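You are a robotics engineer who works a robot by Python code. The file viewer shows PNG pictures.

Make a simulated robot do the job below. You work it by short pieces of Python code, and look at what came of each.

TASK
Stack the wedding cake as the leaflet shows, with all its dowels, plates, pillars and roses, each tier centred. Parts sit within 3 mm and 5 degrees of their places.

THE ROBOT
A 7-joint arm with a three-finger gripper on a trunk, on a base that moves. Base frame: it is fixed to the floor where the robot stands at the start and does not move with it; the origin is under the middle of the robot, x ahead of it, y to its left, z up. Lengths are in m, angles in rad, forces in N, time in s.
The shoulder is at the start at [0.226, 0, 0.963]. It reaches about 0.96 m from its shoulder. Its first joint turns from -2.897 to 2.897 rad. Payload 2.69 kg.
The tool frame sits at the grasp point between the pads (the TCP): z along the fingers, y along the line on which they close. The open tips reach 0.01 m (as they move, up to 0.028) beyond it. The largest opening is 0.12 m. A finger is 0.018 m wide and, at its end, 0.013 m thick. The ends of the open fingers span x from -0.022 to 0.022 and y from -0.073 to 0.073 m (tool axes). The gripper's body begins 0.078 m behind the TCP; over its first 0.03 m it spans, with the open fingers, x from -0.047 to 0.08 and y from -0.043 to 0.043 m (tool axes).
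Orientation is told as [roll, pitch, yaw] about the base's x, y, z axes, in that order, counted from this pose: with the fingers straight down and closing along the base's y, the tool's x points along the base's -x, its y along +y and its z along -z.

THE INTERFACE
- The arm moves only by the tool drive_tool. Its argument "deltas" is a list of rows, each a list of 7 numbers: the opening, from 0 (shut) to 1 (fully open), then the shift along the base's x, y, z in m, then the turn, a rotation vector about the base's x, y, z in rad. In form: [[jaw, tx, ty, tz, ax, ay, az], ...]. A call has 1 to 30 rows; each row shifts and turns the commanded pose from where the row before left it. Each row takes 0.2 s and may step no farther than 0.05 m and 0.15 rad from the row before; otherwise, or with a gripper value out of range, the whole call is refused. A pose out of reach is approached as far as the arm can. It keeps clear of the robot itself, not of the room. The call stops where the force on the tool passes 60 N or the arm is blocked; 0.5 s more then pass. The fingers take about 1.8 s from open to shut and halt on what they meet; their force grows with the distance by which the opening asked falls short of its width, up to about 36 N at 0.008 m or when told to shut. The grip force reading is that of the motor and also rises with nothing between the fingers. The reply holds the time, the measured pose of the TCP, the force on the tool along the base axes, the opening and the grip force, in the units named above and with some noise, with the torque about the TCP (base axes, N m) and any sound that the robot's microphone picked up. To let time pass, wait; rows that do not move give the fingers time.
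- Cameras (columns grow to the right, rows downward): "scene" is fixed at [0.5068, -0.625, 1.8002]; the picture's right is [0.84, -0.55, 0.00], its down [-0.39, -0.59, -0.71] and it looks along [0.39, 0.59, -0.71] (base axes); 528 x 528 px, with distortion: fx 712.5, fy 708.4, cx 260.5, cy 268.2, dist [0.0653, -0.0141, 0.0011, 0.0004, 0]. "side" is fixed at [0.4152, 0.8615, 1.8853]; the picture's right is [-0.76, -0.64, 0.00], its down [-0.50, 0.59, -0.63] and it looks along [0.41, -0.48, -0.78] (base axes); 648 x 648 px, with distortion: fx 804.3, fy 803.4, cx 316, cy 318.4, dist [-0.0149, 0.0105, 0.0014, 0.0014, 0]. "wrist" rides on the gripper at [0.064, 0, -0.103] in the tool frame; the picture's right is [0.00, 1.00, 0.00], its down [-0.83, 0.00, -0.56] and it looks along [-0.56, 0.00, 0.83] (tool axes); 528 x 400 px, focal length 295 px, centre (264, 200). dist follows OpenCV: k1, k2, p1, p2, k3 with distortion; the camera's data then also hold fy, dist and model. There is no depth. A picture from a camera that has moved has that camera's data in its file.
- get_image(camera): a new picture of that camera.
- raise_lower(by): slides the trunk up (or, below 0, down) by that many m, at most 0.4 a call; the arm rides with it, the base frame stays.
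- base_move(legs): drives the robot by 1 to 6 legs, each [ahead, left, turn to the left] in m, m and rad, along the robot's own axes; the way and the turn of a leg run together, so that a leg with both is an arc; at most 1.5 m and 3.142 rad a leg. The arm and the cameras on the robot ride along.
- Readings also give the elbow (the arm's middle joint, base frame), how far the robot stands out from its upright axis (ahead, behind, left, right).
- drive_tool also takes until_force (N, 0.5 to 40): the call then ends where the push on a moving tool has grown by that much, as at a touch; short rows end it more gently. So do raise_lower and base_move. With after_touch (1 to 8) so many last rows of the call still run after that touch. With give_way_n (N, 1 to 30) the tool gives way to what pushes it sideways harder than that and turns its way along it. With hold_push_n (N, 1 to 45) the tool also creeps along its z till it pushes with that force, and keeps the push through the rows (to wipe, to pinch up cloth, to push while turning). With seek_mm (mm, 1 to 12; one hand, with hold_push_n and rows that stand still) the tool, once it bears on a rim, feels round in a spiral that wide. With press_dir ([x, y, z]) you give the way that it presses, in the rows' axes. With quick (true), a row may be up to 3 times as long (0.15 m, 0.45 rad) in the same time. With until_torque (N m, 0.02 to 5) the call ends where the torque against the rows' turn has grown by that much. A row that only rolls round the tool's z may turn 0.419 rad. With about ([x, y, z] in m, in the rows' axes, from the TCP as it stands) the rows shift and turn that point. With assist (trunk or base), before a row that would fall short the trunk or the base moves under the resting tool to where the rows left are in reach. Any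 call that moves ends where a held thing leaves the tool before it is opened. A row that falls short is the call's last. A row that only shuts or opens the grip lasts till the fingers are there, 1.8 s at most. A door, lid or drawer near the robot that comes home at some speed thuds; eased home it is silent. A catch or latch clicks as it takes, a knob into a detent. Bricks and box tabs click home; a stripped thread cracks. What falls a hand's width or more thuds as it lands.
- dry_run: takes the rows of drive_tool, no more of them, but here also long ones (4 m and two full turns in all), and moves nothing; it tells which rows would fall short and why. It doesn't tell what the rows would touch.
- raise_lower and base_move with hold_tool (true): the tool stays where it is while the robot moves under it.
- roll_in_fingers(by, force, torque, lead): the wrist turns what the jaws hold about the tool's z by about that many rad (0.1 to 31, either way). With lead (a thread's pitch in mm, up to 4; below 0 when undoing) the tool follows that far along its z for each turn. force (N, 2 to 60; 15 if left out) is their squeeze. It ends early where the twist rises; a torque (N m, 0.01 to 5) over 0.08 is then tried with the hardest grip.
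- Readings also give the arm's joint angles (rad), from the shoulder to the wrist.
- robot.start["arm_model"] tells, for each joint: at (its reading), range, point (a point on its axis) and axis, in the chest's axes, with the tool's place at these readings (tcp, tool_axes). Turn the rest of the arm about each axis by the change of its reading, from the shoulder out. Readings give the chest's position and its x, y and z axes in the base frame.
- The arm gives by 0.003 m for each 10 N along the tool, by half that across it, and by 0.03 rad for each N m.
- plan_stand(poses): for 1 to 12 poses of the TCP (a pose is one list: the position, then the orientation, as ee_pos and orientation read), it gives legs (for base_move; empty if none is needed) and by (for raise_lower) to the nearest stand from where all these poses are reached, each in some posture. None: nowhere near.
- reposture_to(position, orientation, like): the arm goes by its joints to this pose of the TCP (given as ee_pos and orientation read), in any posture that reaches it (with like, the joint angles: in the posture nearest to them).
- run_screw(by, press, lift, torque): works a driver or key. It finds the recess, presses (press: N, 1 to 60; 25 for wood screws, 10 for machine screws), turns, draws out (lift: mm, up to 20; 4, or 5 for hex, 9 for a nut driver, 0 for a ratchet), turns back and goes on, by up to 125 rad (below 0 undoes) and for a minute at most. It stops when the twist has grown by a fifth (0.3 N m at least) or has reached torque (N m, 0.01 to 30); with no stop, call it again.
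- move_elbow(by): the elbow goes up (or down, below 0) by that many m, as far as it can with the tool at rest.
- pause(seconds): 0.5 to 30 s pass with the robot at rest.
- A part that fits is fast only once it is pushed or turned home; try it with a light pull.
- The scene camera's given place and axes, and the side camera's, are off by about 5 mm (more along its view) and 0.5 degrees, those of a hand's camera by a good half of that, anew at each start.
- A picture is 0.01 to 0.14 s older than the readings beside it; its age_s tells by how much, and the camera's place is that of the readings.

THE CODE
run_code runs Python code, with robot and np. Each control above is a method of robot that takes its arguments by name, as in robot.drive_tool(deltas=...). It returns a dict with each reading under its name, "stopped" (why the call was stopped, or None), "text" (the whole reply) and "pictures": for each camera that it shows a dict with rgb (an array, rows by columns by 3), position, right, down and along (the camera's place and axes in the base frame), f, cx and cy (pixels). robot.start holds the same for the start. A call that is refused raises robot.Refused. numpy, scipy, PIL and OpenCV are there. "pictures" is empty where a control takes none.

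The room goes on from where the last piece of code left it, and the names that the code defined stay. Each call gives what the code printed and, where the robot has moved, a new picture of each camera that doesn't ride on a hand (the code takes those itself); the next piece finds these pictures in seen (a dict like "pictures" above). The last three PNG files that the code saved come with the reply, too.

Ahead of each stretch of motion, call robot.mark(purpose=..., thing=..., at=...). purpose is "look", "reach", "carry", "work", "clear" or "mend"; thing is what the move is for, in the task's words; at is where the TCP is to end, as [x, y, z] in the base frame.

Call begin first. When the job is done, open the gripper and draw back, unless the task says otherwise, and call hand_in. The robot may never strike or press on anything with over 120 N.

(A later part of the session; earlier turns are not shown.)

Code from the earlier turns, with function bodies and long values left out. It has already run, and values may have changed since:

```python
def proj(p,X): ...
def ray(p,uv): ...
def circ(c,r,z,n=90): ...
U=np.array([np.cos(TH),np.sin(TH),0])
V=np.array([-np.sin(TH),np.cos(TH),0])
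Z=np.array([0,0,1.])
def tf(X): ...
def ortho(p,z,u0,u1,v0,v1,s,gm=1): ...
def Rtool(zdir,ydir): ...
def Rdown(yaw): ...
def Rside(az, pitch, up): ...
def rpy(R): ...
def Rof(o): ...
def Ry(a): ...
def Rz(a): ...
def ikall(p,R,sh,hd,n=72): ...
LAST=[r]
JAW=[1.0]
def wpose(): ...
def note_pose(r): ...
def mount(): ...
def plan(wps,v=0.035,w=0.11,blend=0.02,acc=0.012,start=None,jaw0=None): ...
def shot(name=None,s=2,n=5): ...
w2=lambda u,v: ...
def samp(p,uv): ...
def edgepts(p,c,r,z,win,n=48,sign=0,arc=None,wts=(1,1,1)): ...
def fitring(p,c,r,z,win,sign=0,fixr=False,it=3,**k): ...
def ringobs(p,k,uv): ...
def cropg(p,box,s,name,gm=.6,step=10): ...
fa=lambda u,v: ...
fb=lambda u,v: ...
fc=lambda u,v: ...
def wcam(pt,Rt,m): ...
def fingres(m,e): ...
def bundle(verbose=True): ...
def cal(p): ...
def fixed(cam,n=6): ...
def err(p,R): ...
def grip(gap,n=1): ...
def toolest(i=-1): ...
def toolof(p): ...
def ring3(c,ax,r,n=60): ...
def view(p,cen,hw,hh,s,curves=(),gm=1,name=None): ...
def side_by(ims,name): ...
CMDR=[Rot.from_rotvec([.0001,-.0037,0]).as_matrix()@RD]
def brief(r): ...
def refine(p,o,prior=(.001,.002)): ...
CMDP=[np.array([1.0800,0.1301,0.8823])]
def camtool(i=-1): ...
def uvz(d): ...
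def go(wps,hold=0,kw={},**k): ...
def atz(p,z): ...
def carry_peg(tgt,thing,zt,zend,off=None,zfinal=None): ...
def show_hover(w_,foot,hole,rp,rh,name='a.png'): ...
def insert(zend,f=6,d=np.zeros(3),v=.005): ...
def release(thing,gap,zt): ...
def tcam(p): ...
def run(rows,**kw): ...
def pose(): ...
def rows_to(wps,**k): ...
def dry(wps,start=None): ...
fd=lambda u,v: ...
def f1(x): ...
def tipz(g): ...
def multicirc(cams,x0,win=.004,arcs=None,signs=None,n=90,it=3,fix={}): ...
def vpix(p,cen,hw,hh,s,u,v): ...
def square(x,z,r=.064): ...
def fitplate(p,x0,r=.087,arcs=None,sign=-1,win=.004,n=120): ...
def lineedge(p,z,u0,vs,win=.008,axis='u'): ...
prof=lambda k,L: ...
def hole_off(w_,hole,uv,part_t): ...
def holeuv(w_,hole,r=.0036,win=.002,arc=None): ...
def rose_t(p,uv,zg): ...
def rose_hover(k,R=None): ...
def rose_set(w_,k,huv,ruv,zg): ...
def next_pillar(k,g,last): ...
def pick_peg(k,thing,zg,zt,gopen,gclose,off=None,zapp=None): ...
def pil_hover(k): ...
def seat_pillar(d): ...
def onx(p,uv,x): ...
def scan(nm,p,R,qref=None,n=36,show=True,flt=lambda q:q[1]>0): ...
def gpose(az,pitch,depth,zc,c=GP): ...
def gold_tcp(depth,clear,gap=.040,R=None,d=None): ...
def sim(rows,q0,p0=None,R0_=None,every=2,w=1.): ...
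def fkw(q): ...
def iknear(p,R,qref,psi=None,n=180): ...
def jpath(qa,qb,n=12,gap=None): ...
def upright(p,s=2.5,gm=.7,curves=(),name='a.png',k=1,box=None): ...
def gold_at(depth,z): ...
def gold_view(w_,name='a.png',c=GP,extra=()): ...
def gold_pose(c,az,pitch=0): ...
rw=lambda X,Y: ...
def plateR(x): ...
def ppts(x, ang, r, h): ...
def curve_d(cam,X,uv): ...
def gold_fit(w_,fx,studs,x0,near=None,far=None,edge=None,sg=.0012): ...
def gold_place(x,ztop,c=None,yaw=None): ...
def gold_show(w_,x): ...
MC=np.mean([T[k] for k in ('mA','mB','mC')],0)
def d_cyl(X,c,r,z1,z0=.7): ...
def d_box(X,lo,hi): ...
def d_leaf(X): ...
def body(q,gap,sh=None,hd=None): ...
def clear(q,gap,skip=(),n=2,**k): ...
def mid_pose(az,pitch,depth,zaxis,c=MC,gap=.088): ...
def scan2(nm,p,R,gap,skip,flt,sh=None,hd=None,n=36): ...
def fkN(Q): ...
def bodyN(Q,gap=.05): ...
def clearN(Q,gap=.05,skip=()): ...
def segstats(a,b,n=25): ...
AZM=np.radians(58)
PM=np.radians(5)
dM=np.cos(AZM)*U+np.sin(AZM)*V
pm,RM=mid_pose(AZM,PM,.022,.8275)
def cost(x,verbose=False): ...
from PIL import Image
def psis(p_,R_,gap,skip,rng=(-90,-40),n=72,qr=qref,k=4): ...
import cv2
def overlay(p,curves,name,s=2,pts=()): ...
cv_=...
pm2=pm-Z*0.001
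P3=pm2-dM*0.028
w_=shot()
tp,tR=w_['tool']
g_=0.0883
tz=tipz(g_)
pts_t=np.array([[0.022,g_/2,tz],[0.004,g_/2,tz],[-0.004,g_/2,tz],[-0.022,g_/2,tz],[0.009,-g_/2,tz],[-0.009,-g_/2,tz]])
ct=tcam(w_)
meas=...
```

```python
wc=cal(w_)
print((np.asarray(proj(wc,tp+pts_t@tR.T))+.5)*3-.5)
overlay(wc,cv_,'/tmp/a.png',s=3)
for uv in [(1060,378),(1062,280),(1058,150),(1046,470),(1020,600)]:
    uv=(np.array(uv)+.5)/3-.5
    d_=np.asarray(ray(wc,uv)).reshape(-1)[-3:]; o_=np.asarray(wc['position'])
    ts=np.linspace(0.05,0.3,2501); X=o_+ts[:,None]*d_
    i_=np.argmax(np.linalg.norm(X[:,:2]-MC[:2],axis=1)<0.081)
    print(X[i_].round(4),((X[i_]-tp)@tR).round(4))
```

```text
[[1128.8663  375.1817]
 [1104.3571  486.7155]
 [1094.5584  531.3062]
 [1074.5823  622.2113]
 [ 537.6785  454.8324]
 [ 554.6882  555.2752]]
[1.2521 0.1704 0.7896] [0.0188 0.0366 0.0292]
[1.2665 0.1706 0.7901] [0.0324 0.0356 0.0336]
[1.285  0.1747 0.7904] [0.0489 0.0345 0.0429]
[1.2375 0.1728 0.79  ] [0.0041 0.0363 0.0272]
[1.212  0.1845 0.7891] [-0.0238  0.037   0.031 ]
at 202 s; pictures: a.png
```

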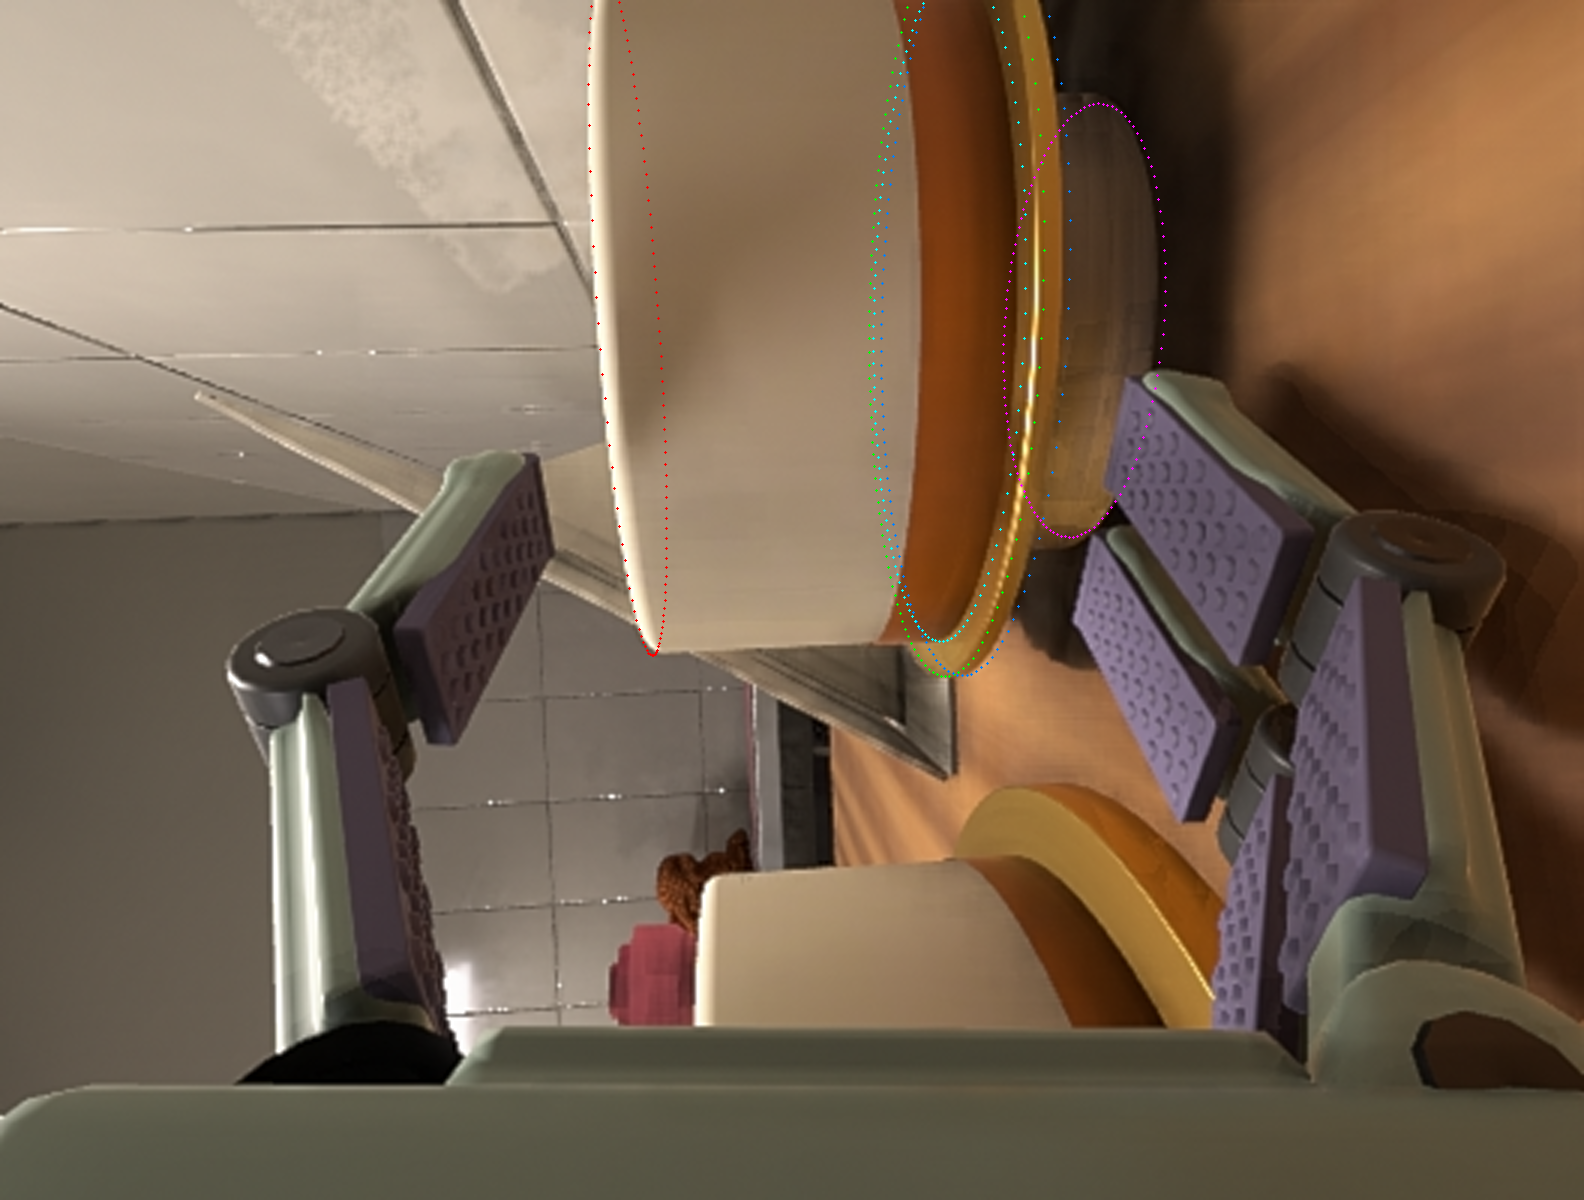

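```python
P4=P3+dM*0.0245
r_=go([(P4,RM,0.088)],kw=dict(until_force=4),v=0.008)
if LAST[0]['stopped'] is None:
    w0=shot()
    r_=grip(0.066)
    r_=robot.pause(seconds=0.5); print(r_['force'],r_['torque'],r_['finger_gap'],r_['finger_force'])
print(LAST[0]['text'])
w_=shot()
overlay(cal(w_),cv_,'/tmp/a.png',s=3)
```

```text
t 203.6 pos [1.2345, 0.1737, 0.8286] ori [-1.484, -0.002, 2.845] F [-0.1, -0.1, 0.6] T [0.03, -0.01, -0.01] gap 0.0883 gf 0.1 
      ee-cmd [-0.42 -0.72  0.23] cam-cmd [-0.79 -0.64  1.35]
t 205.3 pos [1.235, 0.1744, 0.8278] ori [-1.476, -0.002, 2.843] F [0.0, 0.2, 0.7] T [-0.14, 0.06, 0.04] gap 0.0709 gf 20.9 
   > mean force: [-0.16, 0.21, -0.2]
      ee-cmd [ 0.62  0.27 -1.01] cam-cmd [-1.73  0.   -0.66]
[-1.2, -0.5, 0.2] [-0.13, 0.08, 0.07] 0.0709 20.9
time: 205.3
ee_pos: [1.235, 0.1744, 0.8278]
orientation: [-1.476, -0.002, 2.843]
force: [0.0, 0.2, 0.7]
mean force: [-0.16, 0.21, -0.2]
torque: [-0.14, 0.06, 0.04]
finger_gap: 0.0709
finger_force: 20.9
joint angles: [0.855, 1.689, -2.131, 1.785, 1.311, 0.49, -1.347]
elbow: [1.0091, -0.3138, 1.0438]
joints allow a turn about the tool's z of: [4.363, -3.665]
trunk travel left (down, up): [-0.601, 0.012]
robot x, y, heading: [0.4779, -0.1895, 0.256]
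stands out: [0.855, 0.306, 0.306, 0.331]
chest position: [0.5999, -0.1593, 1.0204]
chest axes: [[0.9677, 0.252, -0.0003], [-0.252, 0.9677, -0.0001], [0.0002, 0.0001, 1.0]]
at 206 s; pictures: scene, side, a.png
```

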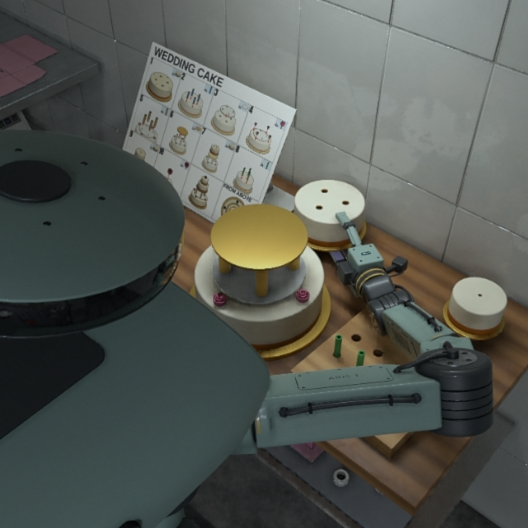

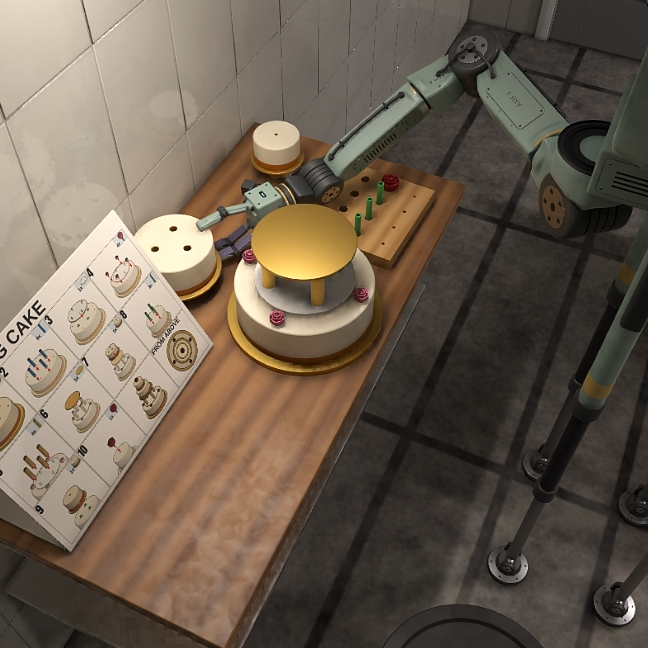

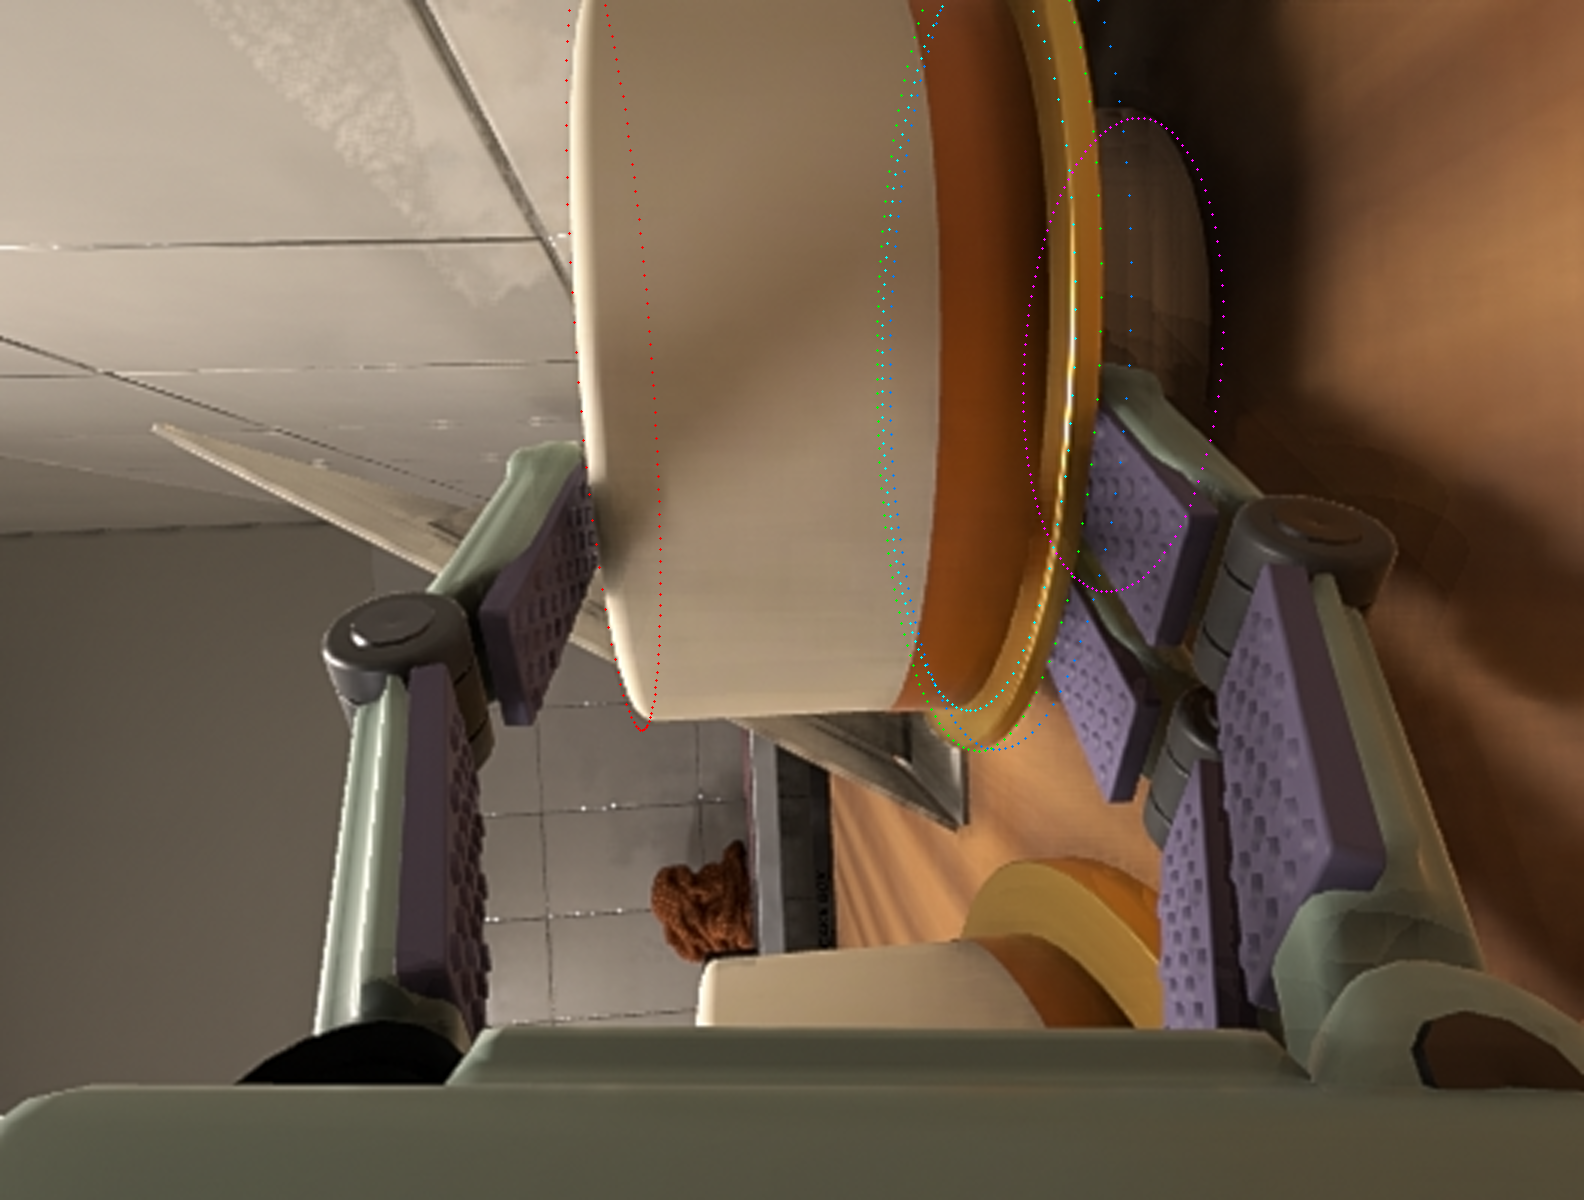

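```python
robot.mark(purpose='carry',thing='middle tier',at=[1.085,0.08,0.985])
wg=w_
r_=go([(P4+Z*0.03,RM,None)],v=0.008,hold=2)
print(LAST[0]['text'])
w_=shot('/tmp/a.png',s=3)
```

```text
t 207.8 pos [1.2365, 0.1754, 0.8582] ori [-1.487, 0.003, 2.844] F [-0.3, -0.1, -6.2] T [-0.47, 0.16, -0.01] gap 0.0703 gf 17.8 
   > mean force: [-0.3, -0.01, -5.9]
      ee-cmd [ 1.96  0.4  -0.17] cam-cmd [ 0.53  0.62 -0.66]
time: 207.8
ee_pos: [1.2365, 0.1754, 0.8582]
orientation: [-1.487, 0.003, 2.844]
force: [-0.3, -0.1, -6.2]
mean force: [-0.3, -0.01, -5.9]
torque: [-0.47, 0.16, -0.01]
finger_gap: 0.0703
finger_force: 17.8
joint angles: [0.871, 1.721, -2.094, 1.81, 1.319, 0.471, -1.332]
elbow: [1.0059, -0.3156, 1.0621]
joints allow a turn about the tool's z of: [4.363, -3.665]
trunk travel left (down, up): [-0.601, 0.012]
robot x, y, heading: [0.4779, -0.1895, 0.256]
stands out: [0.857, 0.306, 0.306, 0.333]
chest position: [0.5988, -0.1595, 1.0256]
chest axes: [[0.9677, 0.252, -0.0006], [-0.252, 0.9677, -0.0001], [0.0005, 0.0003, 1.0]]
at 208 s; pictures: scene, side, a.png
```

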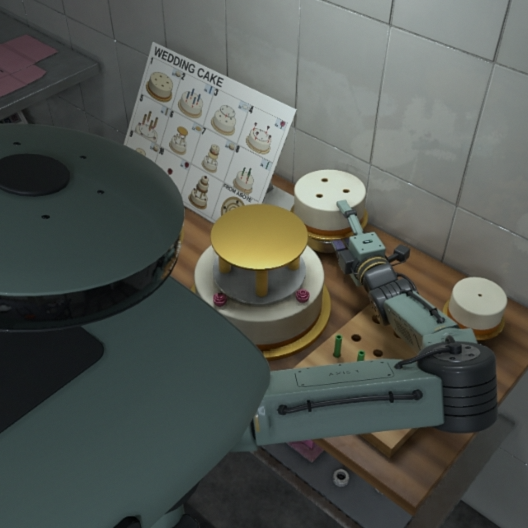

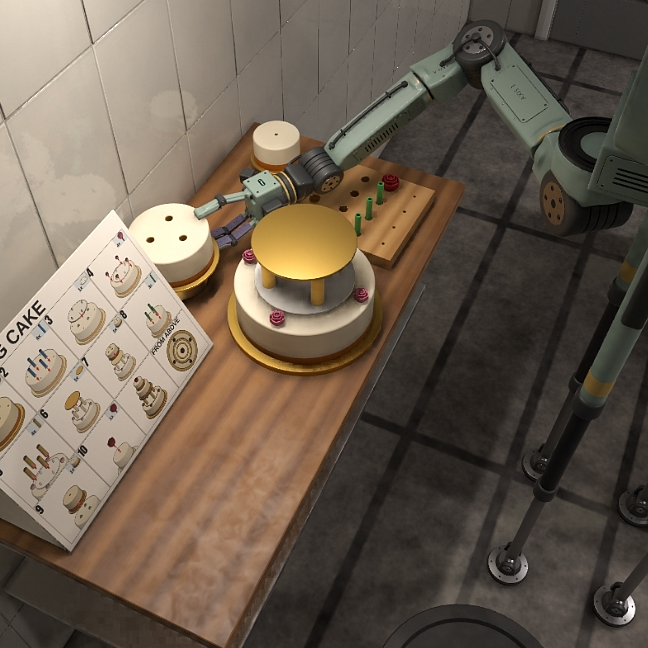

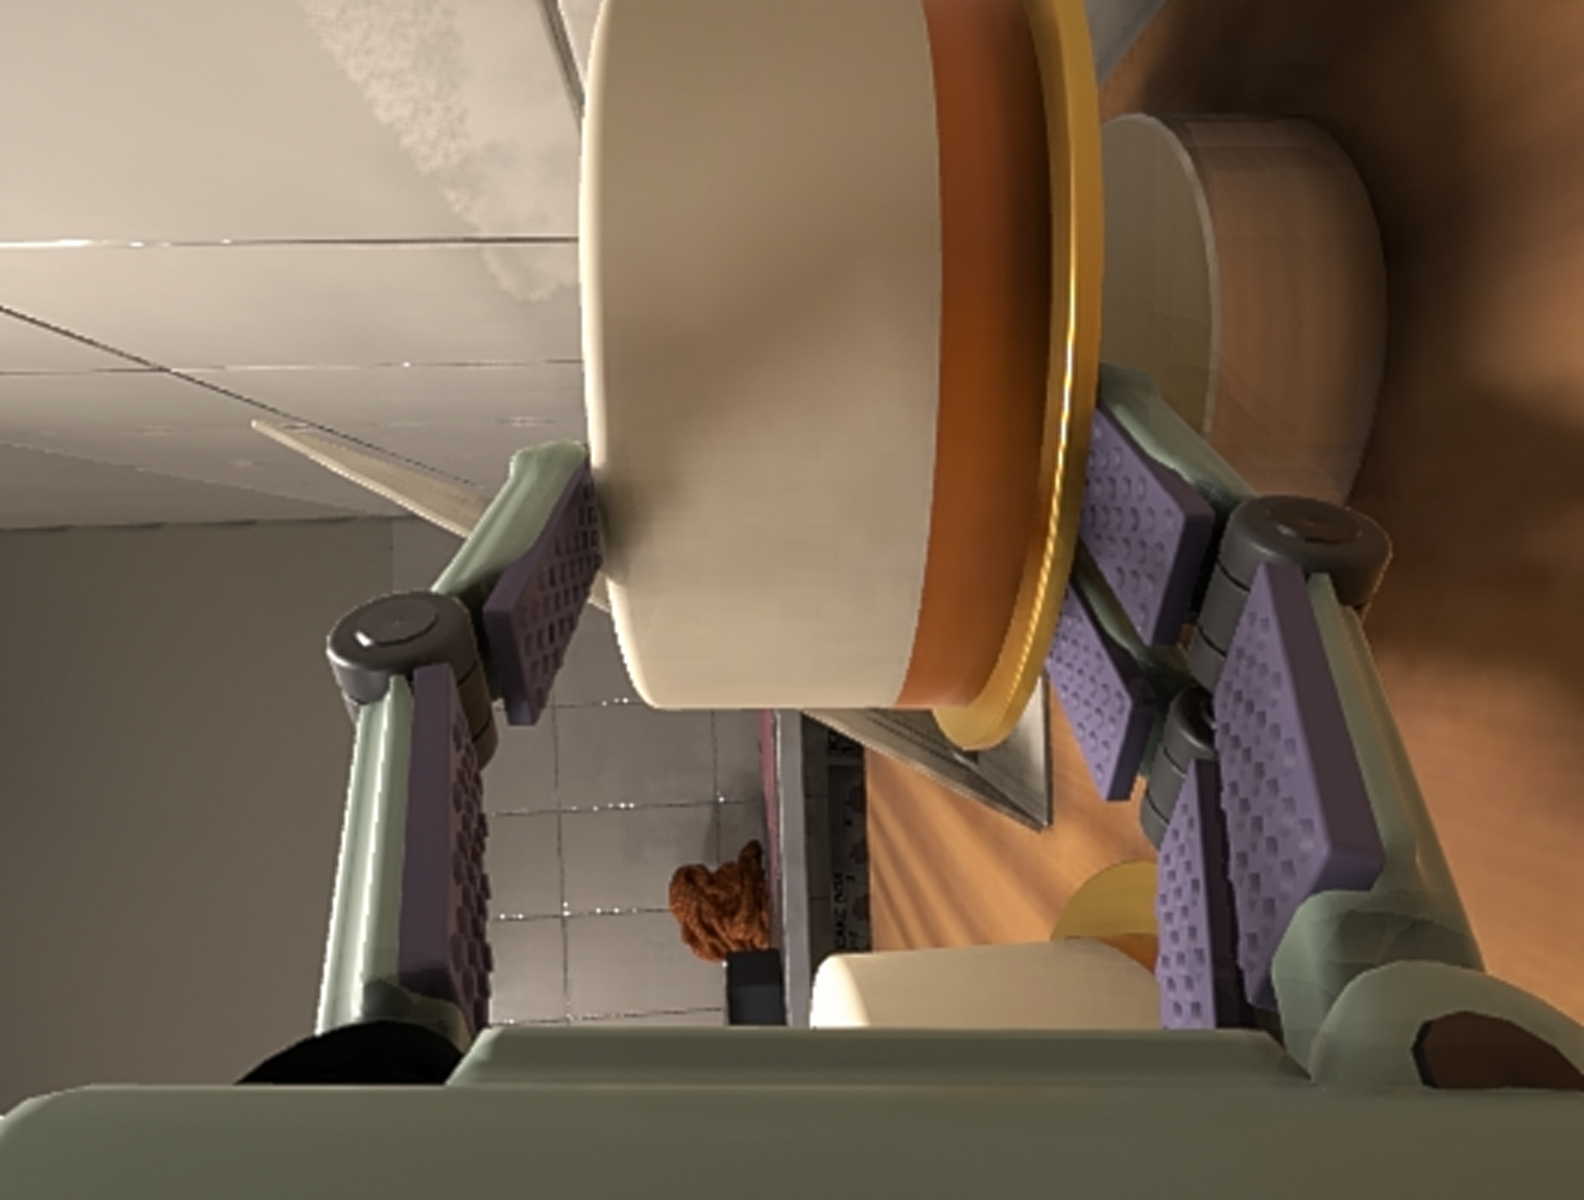

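```python
from scipy.ndimage import map_coordinates, gaussian_filter
from scipy.optimize import least_squares
from scipy.spatial.transform import Rotation as Rot
def P2(p,X): return np.asarray(proj(p,np.asarray(X).reshape(-1,3))).reshape(-1,2)
def edge_search(p,uv,nrm,win,sig=0.6):
    im=np.asarray(p.get('f64',p['rgb']),float)
    im=np.stack([gaussian_filter(im[...,c_],sig) for c_ in range(3)],-1)
    ts=np.arange(-win-1,win+1.01,0.25); out=[];st=[]
    for a_,n_ in zip(uv,nrm):
        S=a_+ts[:,None]*n_
        if S[:,0].min()<1 or S[:,1].min()<1 or S[:,0].max()>im.shape[1]-2 or S[:,1].max()>im.shape[0]-2: out.append(a_);st.append(0);continue
        pr=np.stack([map_coordinates(im[...,c_],[S[:,1],S[:,0]],order=1) for c_ in range(3)],-1)
        gr=np.linalg.norm(pr[4:]-pr[:-4],axis=1); tt=ts[2:-2]
        i_=int(np.argmax(gr)); 
        lo,hi=max(i_-3,0),min(i_+4,len(gr)); ww=np.maximum(gr[lo:hi]-0.6*gr[i_],0)
        out.append(a_+n_*(tt[lo:hi]@ww/ww.sum())); st.append(gr[i_] if 0<i_<len(gr)-1 else 0)
    return np.array(out),np.array(st)
# tier model in its own frame: origin at the centre of the board's underside
def tier_feats(c,Rm,cam,dim,az0):
    o=(np.asarray(cam['position'])-c)@Rm; a0=np.arctan2(o[1],o[0]); D=np.hypot(o[0],o[1])
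    F=[]
    def arc(r,z,lo,hi,n):
        a_=a0+np.radians(np.linspace(lo,hi,n)); X=np.c_[r*np.cos(a_),r*np.sin(a_),z+0*a_]; Tn=np.c_[-np.sin(a_),np.cos(a_),0*a_]; return X,Tn
    lim=np.degrees(np.arccos(dim['rc']/D))
    F.append(arc(dim['rb'],0,-lim*0.9,lim*0.9,50))
    F.append(arc(dim['rc'],dim['hr'],-lim*0.85,lim*0.85,50))
    F.append(arc(dim['rt'],dim['ht'],-lim*0.9,lim*0.9,50))
    for sg in (-1,1):
        a_=a0+sg*np.radians(lim); zz=np.linspace(0.024,0.064,14)
        F.append((np.c_[dim['rc']*np.cos(a_)+0*zz,dim['rc']*np.sin(a_)+0*zz,zz],np.tile([0,0,1.],(14,1))))
    X=np.vstack([f[0] for f in F])@Rm.T+c; Tn=np.vstack([f[1] for f in F])@Rm.T
    return X,Tn
def fit_tier(cam,c0,R0_,dim,free=(),pose=True,wins=(7,4,2.5,2),name=None,fixrot=False):
    x=np.r_[c0,0,0,[dim[k_] for k_ in free]]
    def un(x):
        d_=dict(dim); d_.update({k_:x[5+i_] for i_,k_ in enumerate(free)})
        return x[:3],R0_@Rot.from_rotvec([x[3],x[4],0]).as_matrix(),d_
    x0=x.copy()
    for win in wins:
        c,Rm,d_=un(x); X,Tn=tier_feats(c,Rm,cam,d_,0); uv=P2(cam,X); tg=P2(cam,X+Tn*1e-4)-uv; tg/=np.linalg.norm(tg,axis=1)[:,None]; nr=np.c_[tg[:,1],-tg[:,0]]
        ob,st=edge_search(cam,uv,nr,win); ok=st>8
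        def res(x):
            c,Rm,d_=un(x); X,_=tier_feats(c,Rm,cam,d_,0)
            pri=(x-x0)/np.r_[[0.01 if pose else 1e-4]*3,[1e-5 if fixrot else 0.1]*2,[0.003]*len(free)]*0.3
            return np.r_[((P2(cam,X)-ob)*nr).sum(1)[ok],pri]
        so=least_squares(res,x,loss='cauchy',f_scale=0.4,x_scale=np.r_[[1e-3]*3,.01,.01,[1e-3]*len(free)]); x=so.x
    c,Rm,d_=un(x); rr=res(x)[:ok.sum()]
    print('n',ok.sum(),'med res %.2f'%np.median(abs(rr)))
    if name: overlay(cam,[tier_feats(c,Rm,cam,d_,0)[0]],name,s=3)
    return c,Rm,d_
dim=dict(rb=0.081,rc=0.0728,hr=0.0185,rt=0.071,ht=0.0705)
c_,R_,dimM=fit_tier(cal(w0),np.r_[MC[:2],0.790],np.eye(3),dim,free=('rb','hr','rt','ht'),fixrot=True,name='/tmp/a.png')
print(c_,dimM)
tp,tR=w_['tool']
c0=np.array([0,0.0355,0.0845]); R0t=np.array([[1,0,0],[0,0,-1],[0,1,0.]])
cH,RH,_=fit_tier(tcam(w_),c0,R0t,dimM,name='/tmp/b.png')
print(cH,'axis in tool',RH[:,2],'axis world',tR@RH[:,2])
cg,Rg_,_=fit_tier(tcam(wg),c0,R0t,dimM)
print(cg,'axis in tool',Rg_[:,2],'axis world',wg['tool'][1]@Rg_[:,2])
```

```text
n 142 med res 0.14
[1.2581 0.2528 0.7902] {'rb': np.float64(0.08139562225355923), 'rc': 0.0728, 'hr': np.float64(0.019899378796166503), 'rt': np.float64(0.07075716898101561), 'ht': np.float64(0.07156523719603337)}
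n 148 med res 0.19
[-0.0028  0.035   0.0887] axis in tool [ 0.0013 -0.9999 -0.0166] axis world [0.0182 0.065  0.9977]
n 148 med res 0.30
[-0.0025  0.0312  0.0888] axis in tool [-0.     -0.9974 -0.0718] axis world [0.0081 0.0207 0.9998]
at 208 s; pictures: a.png, b.png
```

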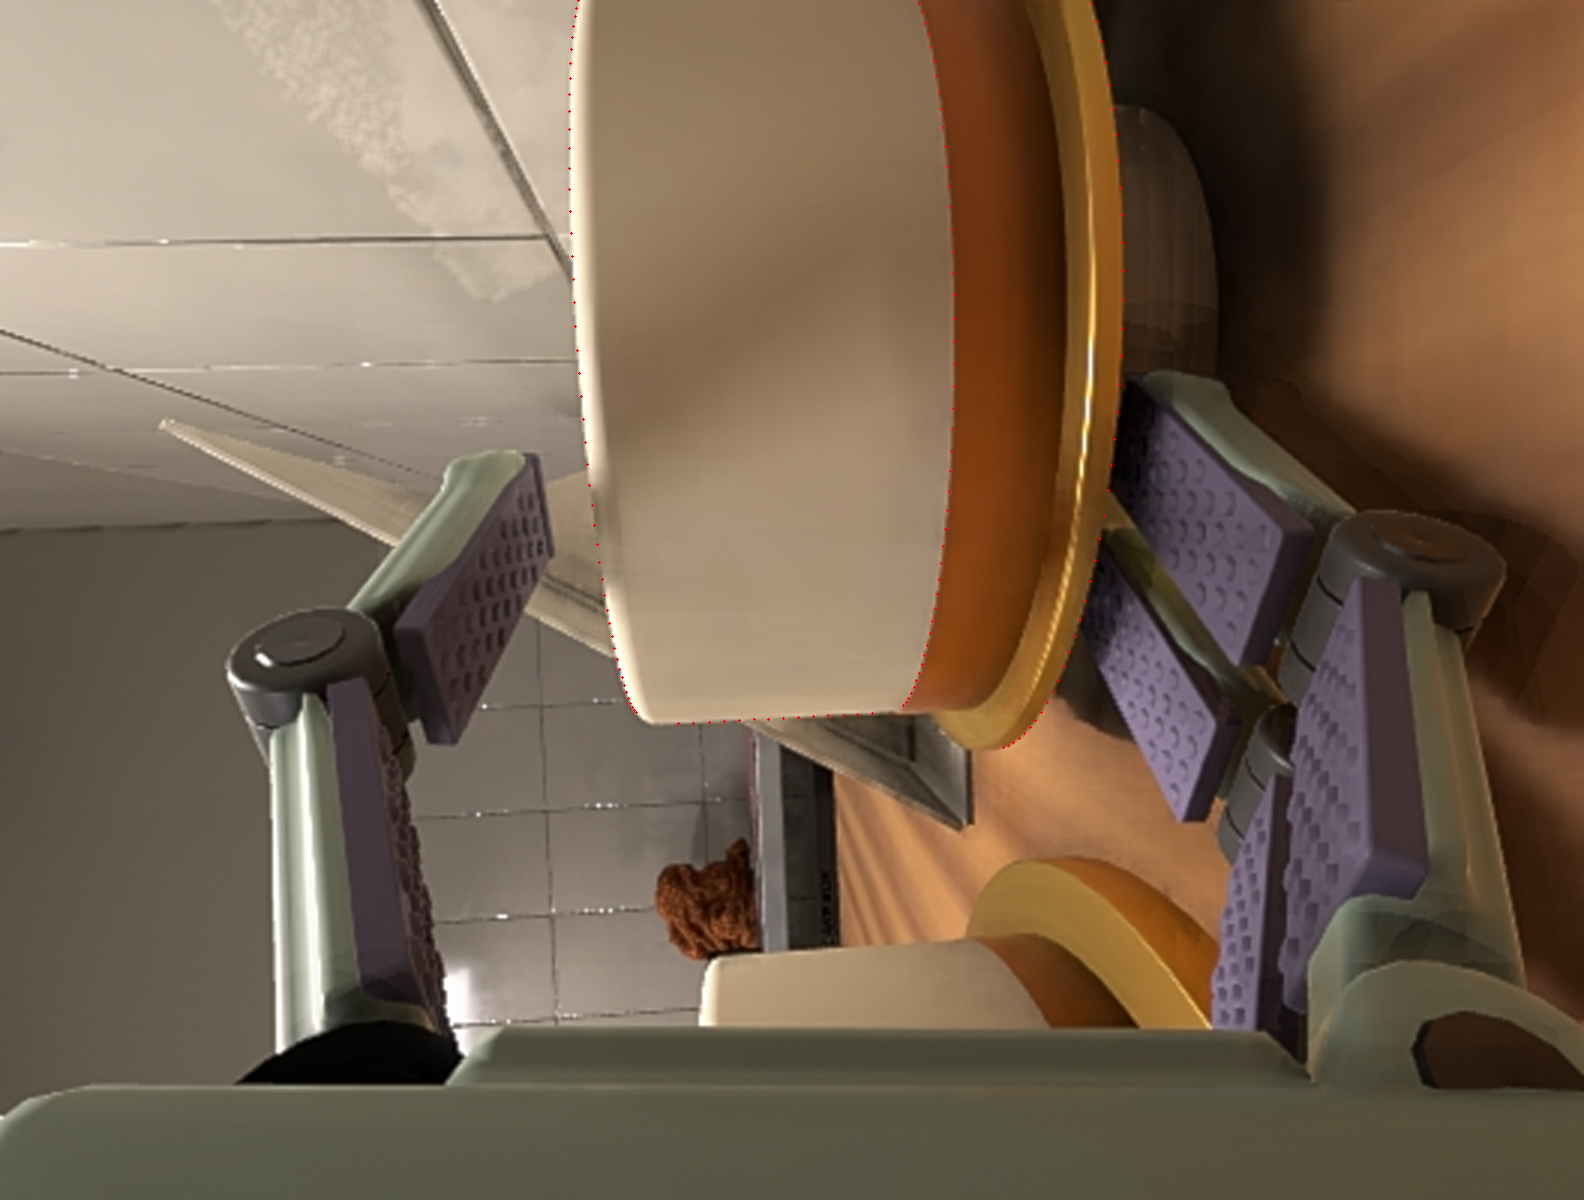

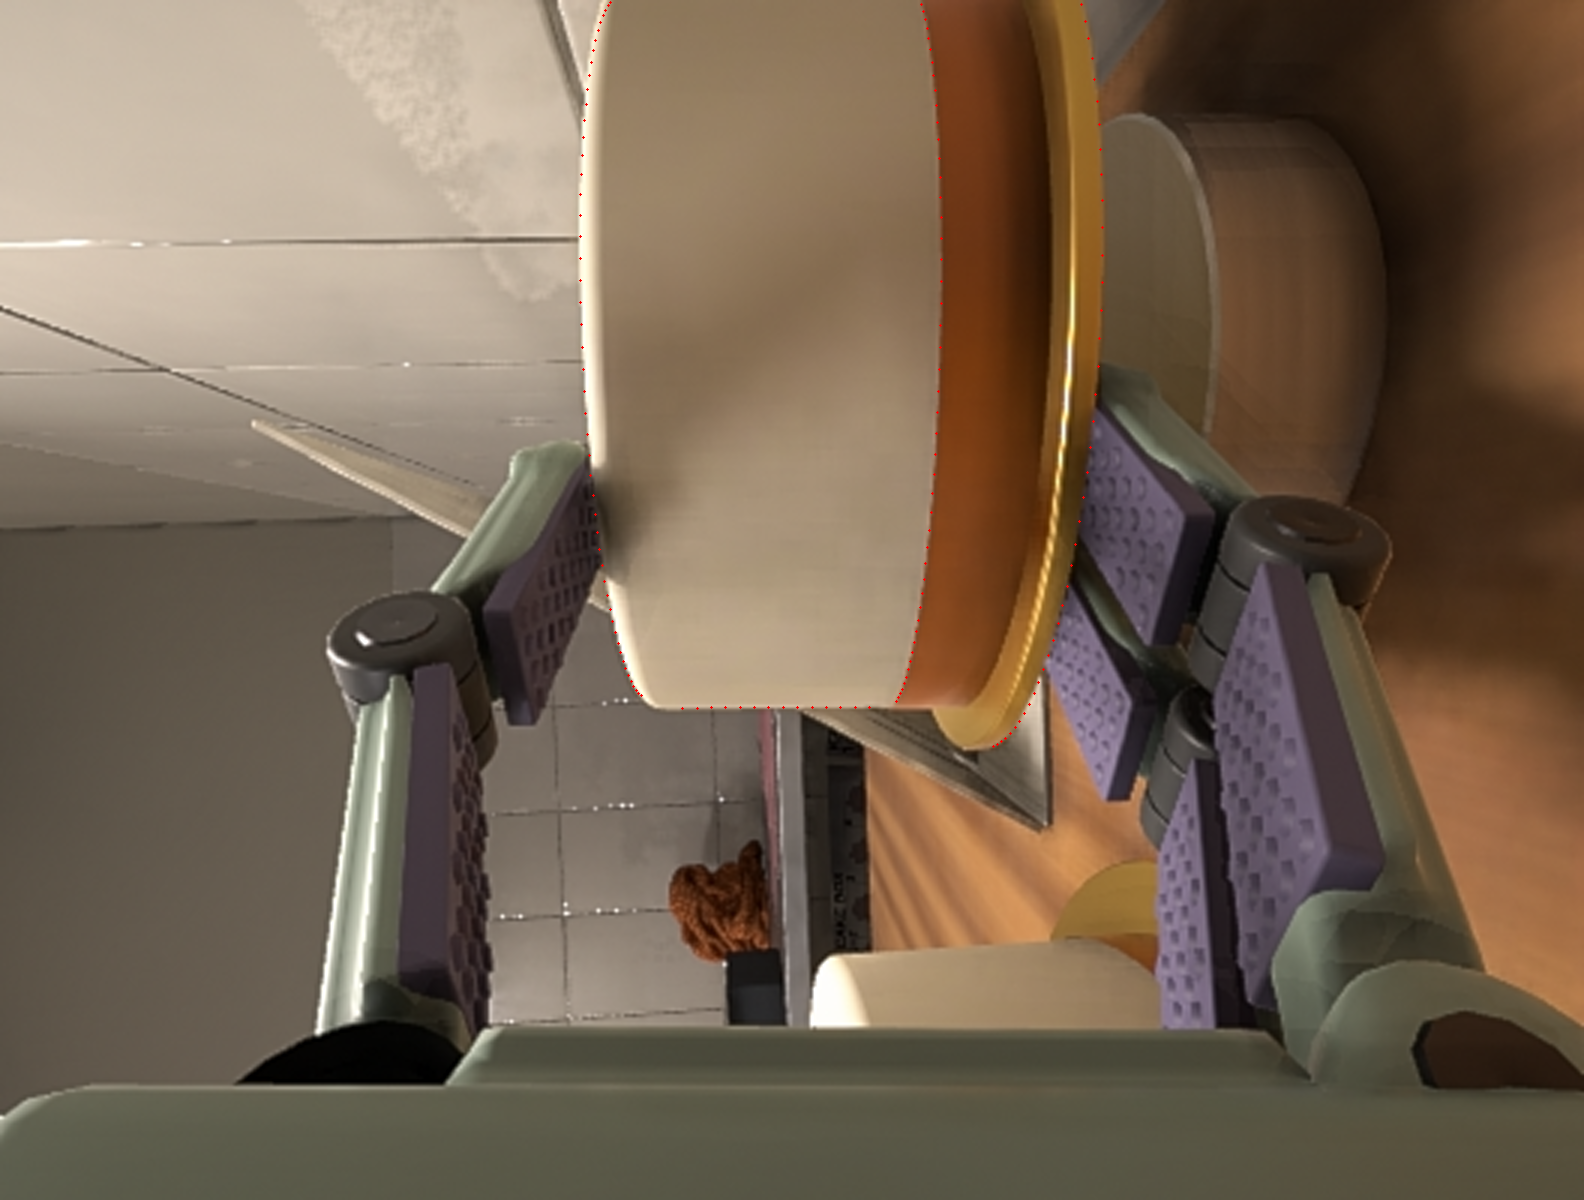

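```python
GP=np.array([1.0248,0.1622,0.9465])
def hd(az): return U*np.cos(az)+V*np.sin(az)
print(hd(AZM),dM, np.abs(Rside(AZM,PM,-1)-RM).max())
AZ2=np.radians(121); d2=hd(AZ2)
def tool_for(cen,az,pitch):
    R_=Rside(az,pitch,-1); return cen-R_@cH,R_
cen0=CMDP[0]+CMDR[0]@cH
cenT=GP-d2*0.0262+Z*0.014
pl=np.radians(0.95)
wps=[]
cup=np.r_[cen0[:2],0.93]
wps.append((*tool_for(np.r_[cen0[:2],0.87],AZM,np.radians(3.5)),0.0628))
wps.append((*tool_for(np.r_[cen0[:2],0.94],AZM,pl),None))
for s_ in [0.08,0.25,0.45,0.65,0.85,1.0]:
    c_=cen0+(cenT-cen0)*s_-V*0.012*np.sin(np.pi*s_); c_[2]={0.08:0.975,0.25:0.988,0.45:0.99,0.65:0.99,0.85:0.985,1.0:0.975}[s_]
    wps.append((*tool_for(c_,AZM+(AZ2-AZM)*s_,pl),None))
wps.append((*tool_for(cenT,AZ2,pl),None))
for w__ in wps: print(tf(w__[0]).round(3), tf(w__[0]+w__[1]@cH).round(3))
rows_=rows_to(wps,v=0.022,w=0.07,acc=0.006)
print(len(rows_)); print(np.array(rows_).round(3))
qn=sim(rows_,np.array(LAST[0]['joint angles']),every=3)
print(robot.dry_run(deltas=[list(map(float,x)) for x in rows_[:30]])['text'])
psis(wps[-1][0],wps[-1][1],0.07,('mid','upper'),rng=(-110,-40),n=36)
```

```text
[0.2924 0.9563 0.    ] [0.2924 0.9563 0.    ] 0.0
[[ 0.206 -0.045  0.91 ]] [[0.25 0.03 0.87]]
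[[ 0.205 -0.046  0.976]] [[0.25 0.03 0.94]]
[[ 0.193 -0.057  1.011]] [[0.231 0.022 0.975]]
[[ 0.169 -0.078  1.024]] [[0.191 0.008 0.988]]
[[ 0.141 -0.095  1.026]] [[ 0.144 -0.006  0.99 ]]
[[ 0.113 -0.103  1.026]] [[ 0.096 -0.016  0.99 ]]
[[ 0.084 -0.103  1.021]] [[ 0.049 -0.022  0.985]]
[[ 0.061 -0.098  1.011]] [[ 0.014 -0.024  0.975]]
[[ 0.061 -0.098  0.997]] [[ 0.014 -0.024  0.96 ]]
26
[[ 0.548 -0.    -0.     0.004  0.002 -0.001  0.   ]
 [ 0.543 -0.    -0.     0.009  0.005 -0.001  0.   ]
 [ 0.536 -0.    -0.     0.015  0.007 -0.002  0.   ]
 [ 0.525 -0.    -0.     0.021  0.011 -0.003 -0.   ]
 [ 0.523 -0.    -0.001  0.022  0.013 -0.004 -0.   ]
 [ 0.523 -0.    -0.001  0.022  0.014 -0.004  0.   ]
 [ 0.523 -0.001 -0.001  0.021  0.012 -0.004  0.005]
 [ 0.523 -0.004 -0.006  0.02   0.004 -0.001  0.036]
 [ 0.523 -0.005 -0.008  0.017  0.    -0.     0.053]
 [ 0.523 -0.007 -0.009  0.007  0.    -0.     0.066]
 [ 0.523 -0.007 -0.01   0.005 -0.     0.     0.069]
 [ 0.523 -0.007 -0.009  0.003  0.     0.     0.069]
 [ 0.523 -0.007 -0.008  0.001  0.     0.     0.069]
 [ 0.523 -0.007 -0.007  0.001 -0.    -0.     0.069]
 [ 0.523 -0.007 -0.007  0.     0.     0.     0.069]
 [ 0.523 -0.008 -0.005  0.     0.     0.     0.069]
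 [ 0.523 -0.008 -0.005 -0.    -0.    -0.     0.069]
 [ 0.523 -0.008 -0.004 -0.     0.    -0.     0.069]
 [ 0.523 -0.009 -0.003 -0.001 -0.     0.     0.069]
 [ 0.523 -0.009 -0.002 -0.002 -0.    -0.     0.069]
 [ 0.523 -0.009 -0.002 -0.002  0.     0.     0.069]
 [ 0.523 -0.009 -0.001 -0.003 -0.    -0.     0.069]
 [ 0.523 -0.009 -0.001 -0.004  0.    -0.     0.066]
 [ 0.523 -0.005 -0.    -0.007 -0.     0.     0.035]
 [ 0.523 -0.001 -0.    -0.007 -0.    -0.     0.009]
 [ 0.523 -0.    -0.    -0.003  0.     0.     0.002]]
0 tcp [ 0.207 -0.044  0.862] wr [ 0.08 -0.24  0.88] el [-0.14 -0.46  1.07] [ 0.87  1.74 -2.09  1.81  1.32  0.48 -1.32] 0.43 0.02
3 tcp [ 0.206 -0.045  0.908] wr [ 0.08 -0.24  0.92] el [-0.15 -0.46  1.09] [ 0.9   1.8  -2.03  1.85  1.34  0.46 -1.27] 0.36 0.03
6 tcp [ 0.205 -0.047  0.973] wr [ 0.08 -0.25  0.98] el [-0.17 -0.47  1.12] [ 0.95  1.88 -1.94  1.89  1.33  0.46 -1.17] 0.28 0.05
9 tcp [ 0.184 -0.065  1.016] wr [ 0.09 -0.28  1.02] el [-0.18 -0.45  1.18] [ 0.97  2.05 -1.99  1.84  1.08  0.69 -0.81] 0.11 0.1
12 tcp [ 0.157 -0.085  1.025] wr [ 0.11 -0.32  1.03] el [-0.19 -0.46  1.17] [ 0.98  2.04 -2.    1.74  0.81  0.92 -0.57] 0.12 0.08
15 tcp [ 0.131 -0.097  1.026] wr [ 0.13 -0.33  1.03] el [-0.18 -0.45  1.17] [ 0.95  2.02 -2.02  1.63  0.65  1.16 -0.47] 0.14 0.08
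18 tcp [ 0.104 -0.103  1.025] wr [ 0.16 -0.33  1.03] el [-0.16 -0.44  1.16] [ 0.89  2.   -2.05  1.54  0.56  1.37 -0.42] 0.16 0.07
21 tcp [ 0.077 -0.101  1.018] wr [ 0.17 -0.32  1.02] el [-0.14 -0.43  1.15] [ 0.82  1.97 -2.07  1.48  0.48  1.56 -0.41] 0.19 0.06
24 tcp [ 0.062 -0.098  1.   ] wr [ 0.18 -0.3   1.  ] el [-0.13 -0.42  1.14] [ 0.78  1.94 -2.09  1.45  0.43  1.63 -0.43] 0.22 0.01
25 tcp [ 0.061 -0.098  0.997] wr [ 0.18 -0.3   1.  ] el [-0.13 -0.42  1.14] [ 0.77  1.94 -2.09  1.45  0.43  1.63 -0.43] 0.23 0.0
every row is in reach
   -110 m0.41 [ 0.86  1.31 -1.33  1.45 -0.3   1.59  0.2 ] elz 0.940 [(0.074, 'cake', 'finger'), (0.09, 'rack', 'elbow'), (0.094, 'toptier', 'wrist'), (0.098, 'red', 'forearm')]
   -100 m0.44 [ 0.88  1.43 -1.47  1.45 -0.17  1.57  0.09] elz 0.976 [(0.074, 'cake', 'finger'), (0.094, 'toptier', 'wrist'), (0.119, 'wall', 'wrist'), (0.125, 'red', 'forearm')]
   -90 m0.45 [ 0.89  1.54 -1.6   1.45 -0.04  1.55 -0.03] elz 1.012 [(0.074, 'cake', 'finger'), (0.094, 'toptier', 'wrist'), (0.12, 'wall', 'wrist'), (0.138, 'green', 'body')]
   -80 m0.45 [ 0.88  1.66 -1.73  1.45  0.09  1.56 -0.15] elz 1.049 [(0.074, 'cake', 'finger'), (0.094, 'toptier', 'wrist'), (0.118, 'wall', 'wrist'), (0.138, 'green', 'body')]
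   -70 m0.39 [ 0.85  1.77 -1.86  1.45  0.22  1.57 -0.26] elz 1.085 [(0.074, 'cake', 'finger'), (0.094, 'toptier', 'wrist'), (0.117, 'wall', 'wrist'), (0.138, 'green', 'body')]
   -60 m0.29 [ 0.81  1.88 -2.    1.45  0.35  1.61 -0.37] elz 1.119 [(0.074, 'cake', 'finger'), (0.095, 'toptier', 'wrist'), (0.115, 'wall', 'wrist'), (0.138, 'green', 'body')]
   -50 m0.19 [ 0.75  1.98 -2.16  1.45  0.47  1.65 -0.48] elz 1.149 [(0.074, 'cake', 'finger'), (0.096, 'toptier', 'wrist'), (0.114, 'wall', 'wrist'), (0.138, 'green', 'body')]
   -40 m0.09 [ 0.67  2.07 -2.32  1.45  0.59  1.71 -0.58] elz 1.175 [(0.074, 'cake', 'finger'), (0.097, 'toptier', 'wrist'), (0.112, 'wall', 'wrist'), (0.138, 'green', 'body')]
at 208 s; pictures: scene, side
```

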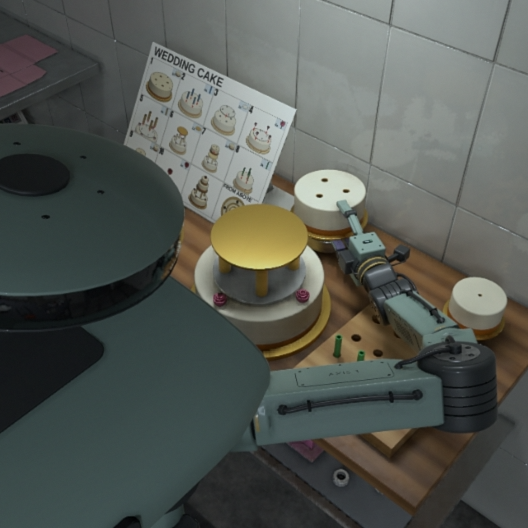

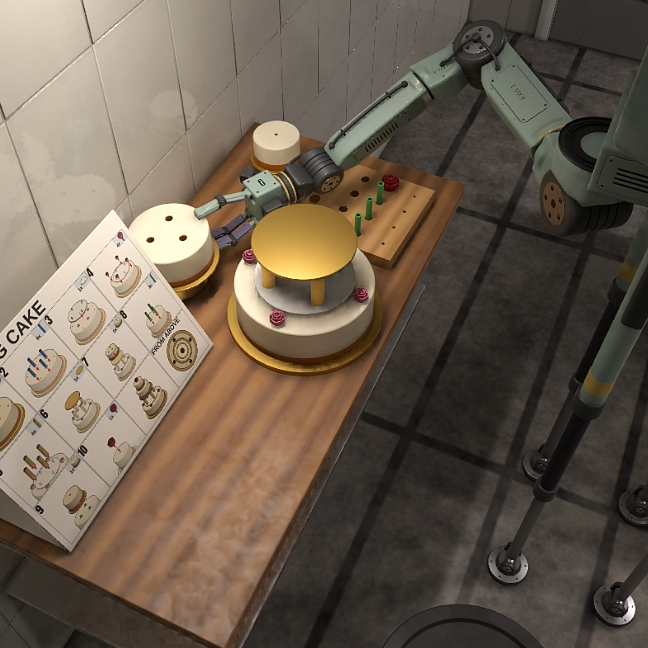

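```python
cenT=GP-d2*0.0262+Z*0.02
wps[-1]=(*tool_for(cenT,AZ2,pl),None)
wps[-2]=(*tool_for(cenT+Z*0.012,AZ2,pl),None)
wps[0]=(wps[0][0],wps[0][1],None)
print(JAW[0])
rows_=rows_to(wps,v=0.022,w=0.07,acc=0.006)
rows_=[[0.0625/0.12]+list(map(float,x[1:])) for x in rows_]
rows_+= [[0.0625/0.12,0,0,0,0,0,0]]*2
print(len(rows_))
r_=run(rows_)
print(JAW[0],CMDP[0],wps[-1][0])
print(LAST[0]['text'])
w_=shot('/tmp/a.png',s=3)
cH2,RH2,_=fit_tier(tcam(w_),cH,RH,dimM)
print(cH2,RH2[:,2],'world axis',w_['tool'][1]@RH2[:,2])
```

```text
0.55
28
t 213.6 pos [1.1089, 0.0842, 1.0037] ori [-1.552, 0.004, -2.336] F [1.1, -0.7, -6.4] T [-0.35, -0.35, 0.03] gap 0.0694 gf 32.3 
   > mean force: [0.08, -0.06, -5.62]
      ee-cmd [-0.17 -0.58  0.77] cam-cmd [ 0.2  -0.63  1.58]
0.5208333333333334 [1.109  0.0844 1.0036] [1.1089 0.0848 1.0029]
time: 213.6
ee_pos: [1.1089, 0.0842, 1.0037]
orientation: [-1.552, 0.004, -2.336]
force: [1.1, -0.7, -6.4]
mean force: [0.08, -0.06, -5.62]
torque: [-0.35, -0.35, 0.03]
finger_gap: 0.0694
finger_force: 32.3
joint angles: [0.819, 1.868, -1.967, 1.45, 0.332, 1.604, -0.34]
elbow: [1.0074, -0.2921, 1.1147]
joints allow a turn about the tool's z of: [3.665, -3.665]
trunk travel left (down, up): [-0.601, 0.012]
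robot x, y, heading: [0.4779, -0.1895, 0.256]
stands out: [0.862, 0.306, 0.306, 0.31]
chest position: [0.5992, -0.1596, 1.0229]
chest axes: [[0.9677, 0.252, -0.0003], [-0.252, 0.9677, -0.0001], [0.0002, 0.0001, 1.0]]
n 144 med res 0.27
[-0.0027  0.0352  0.09  ] [-0.0009 -0.9999 -0.0134] world axis [-0.0068  0.001   1.    ]
at 214 s; pictures: scene, side, a.png
```

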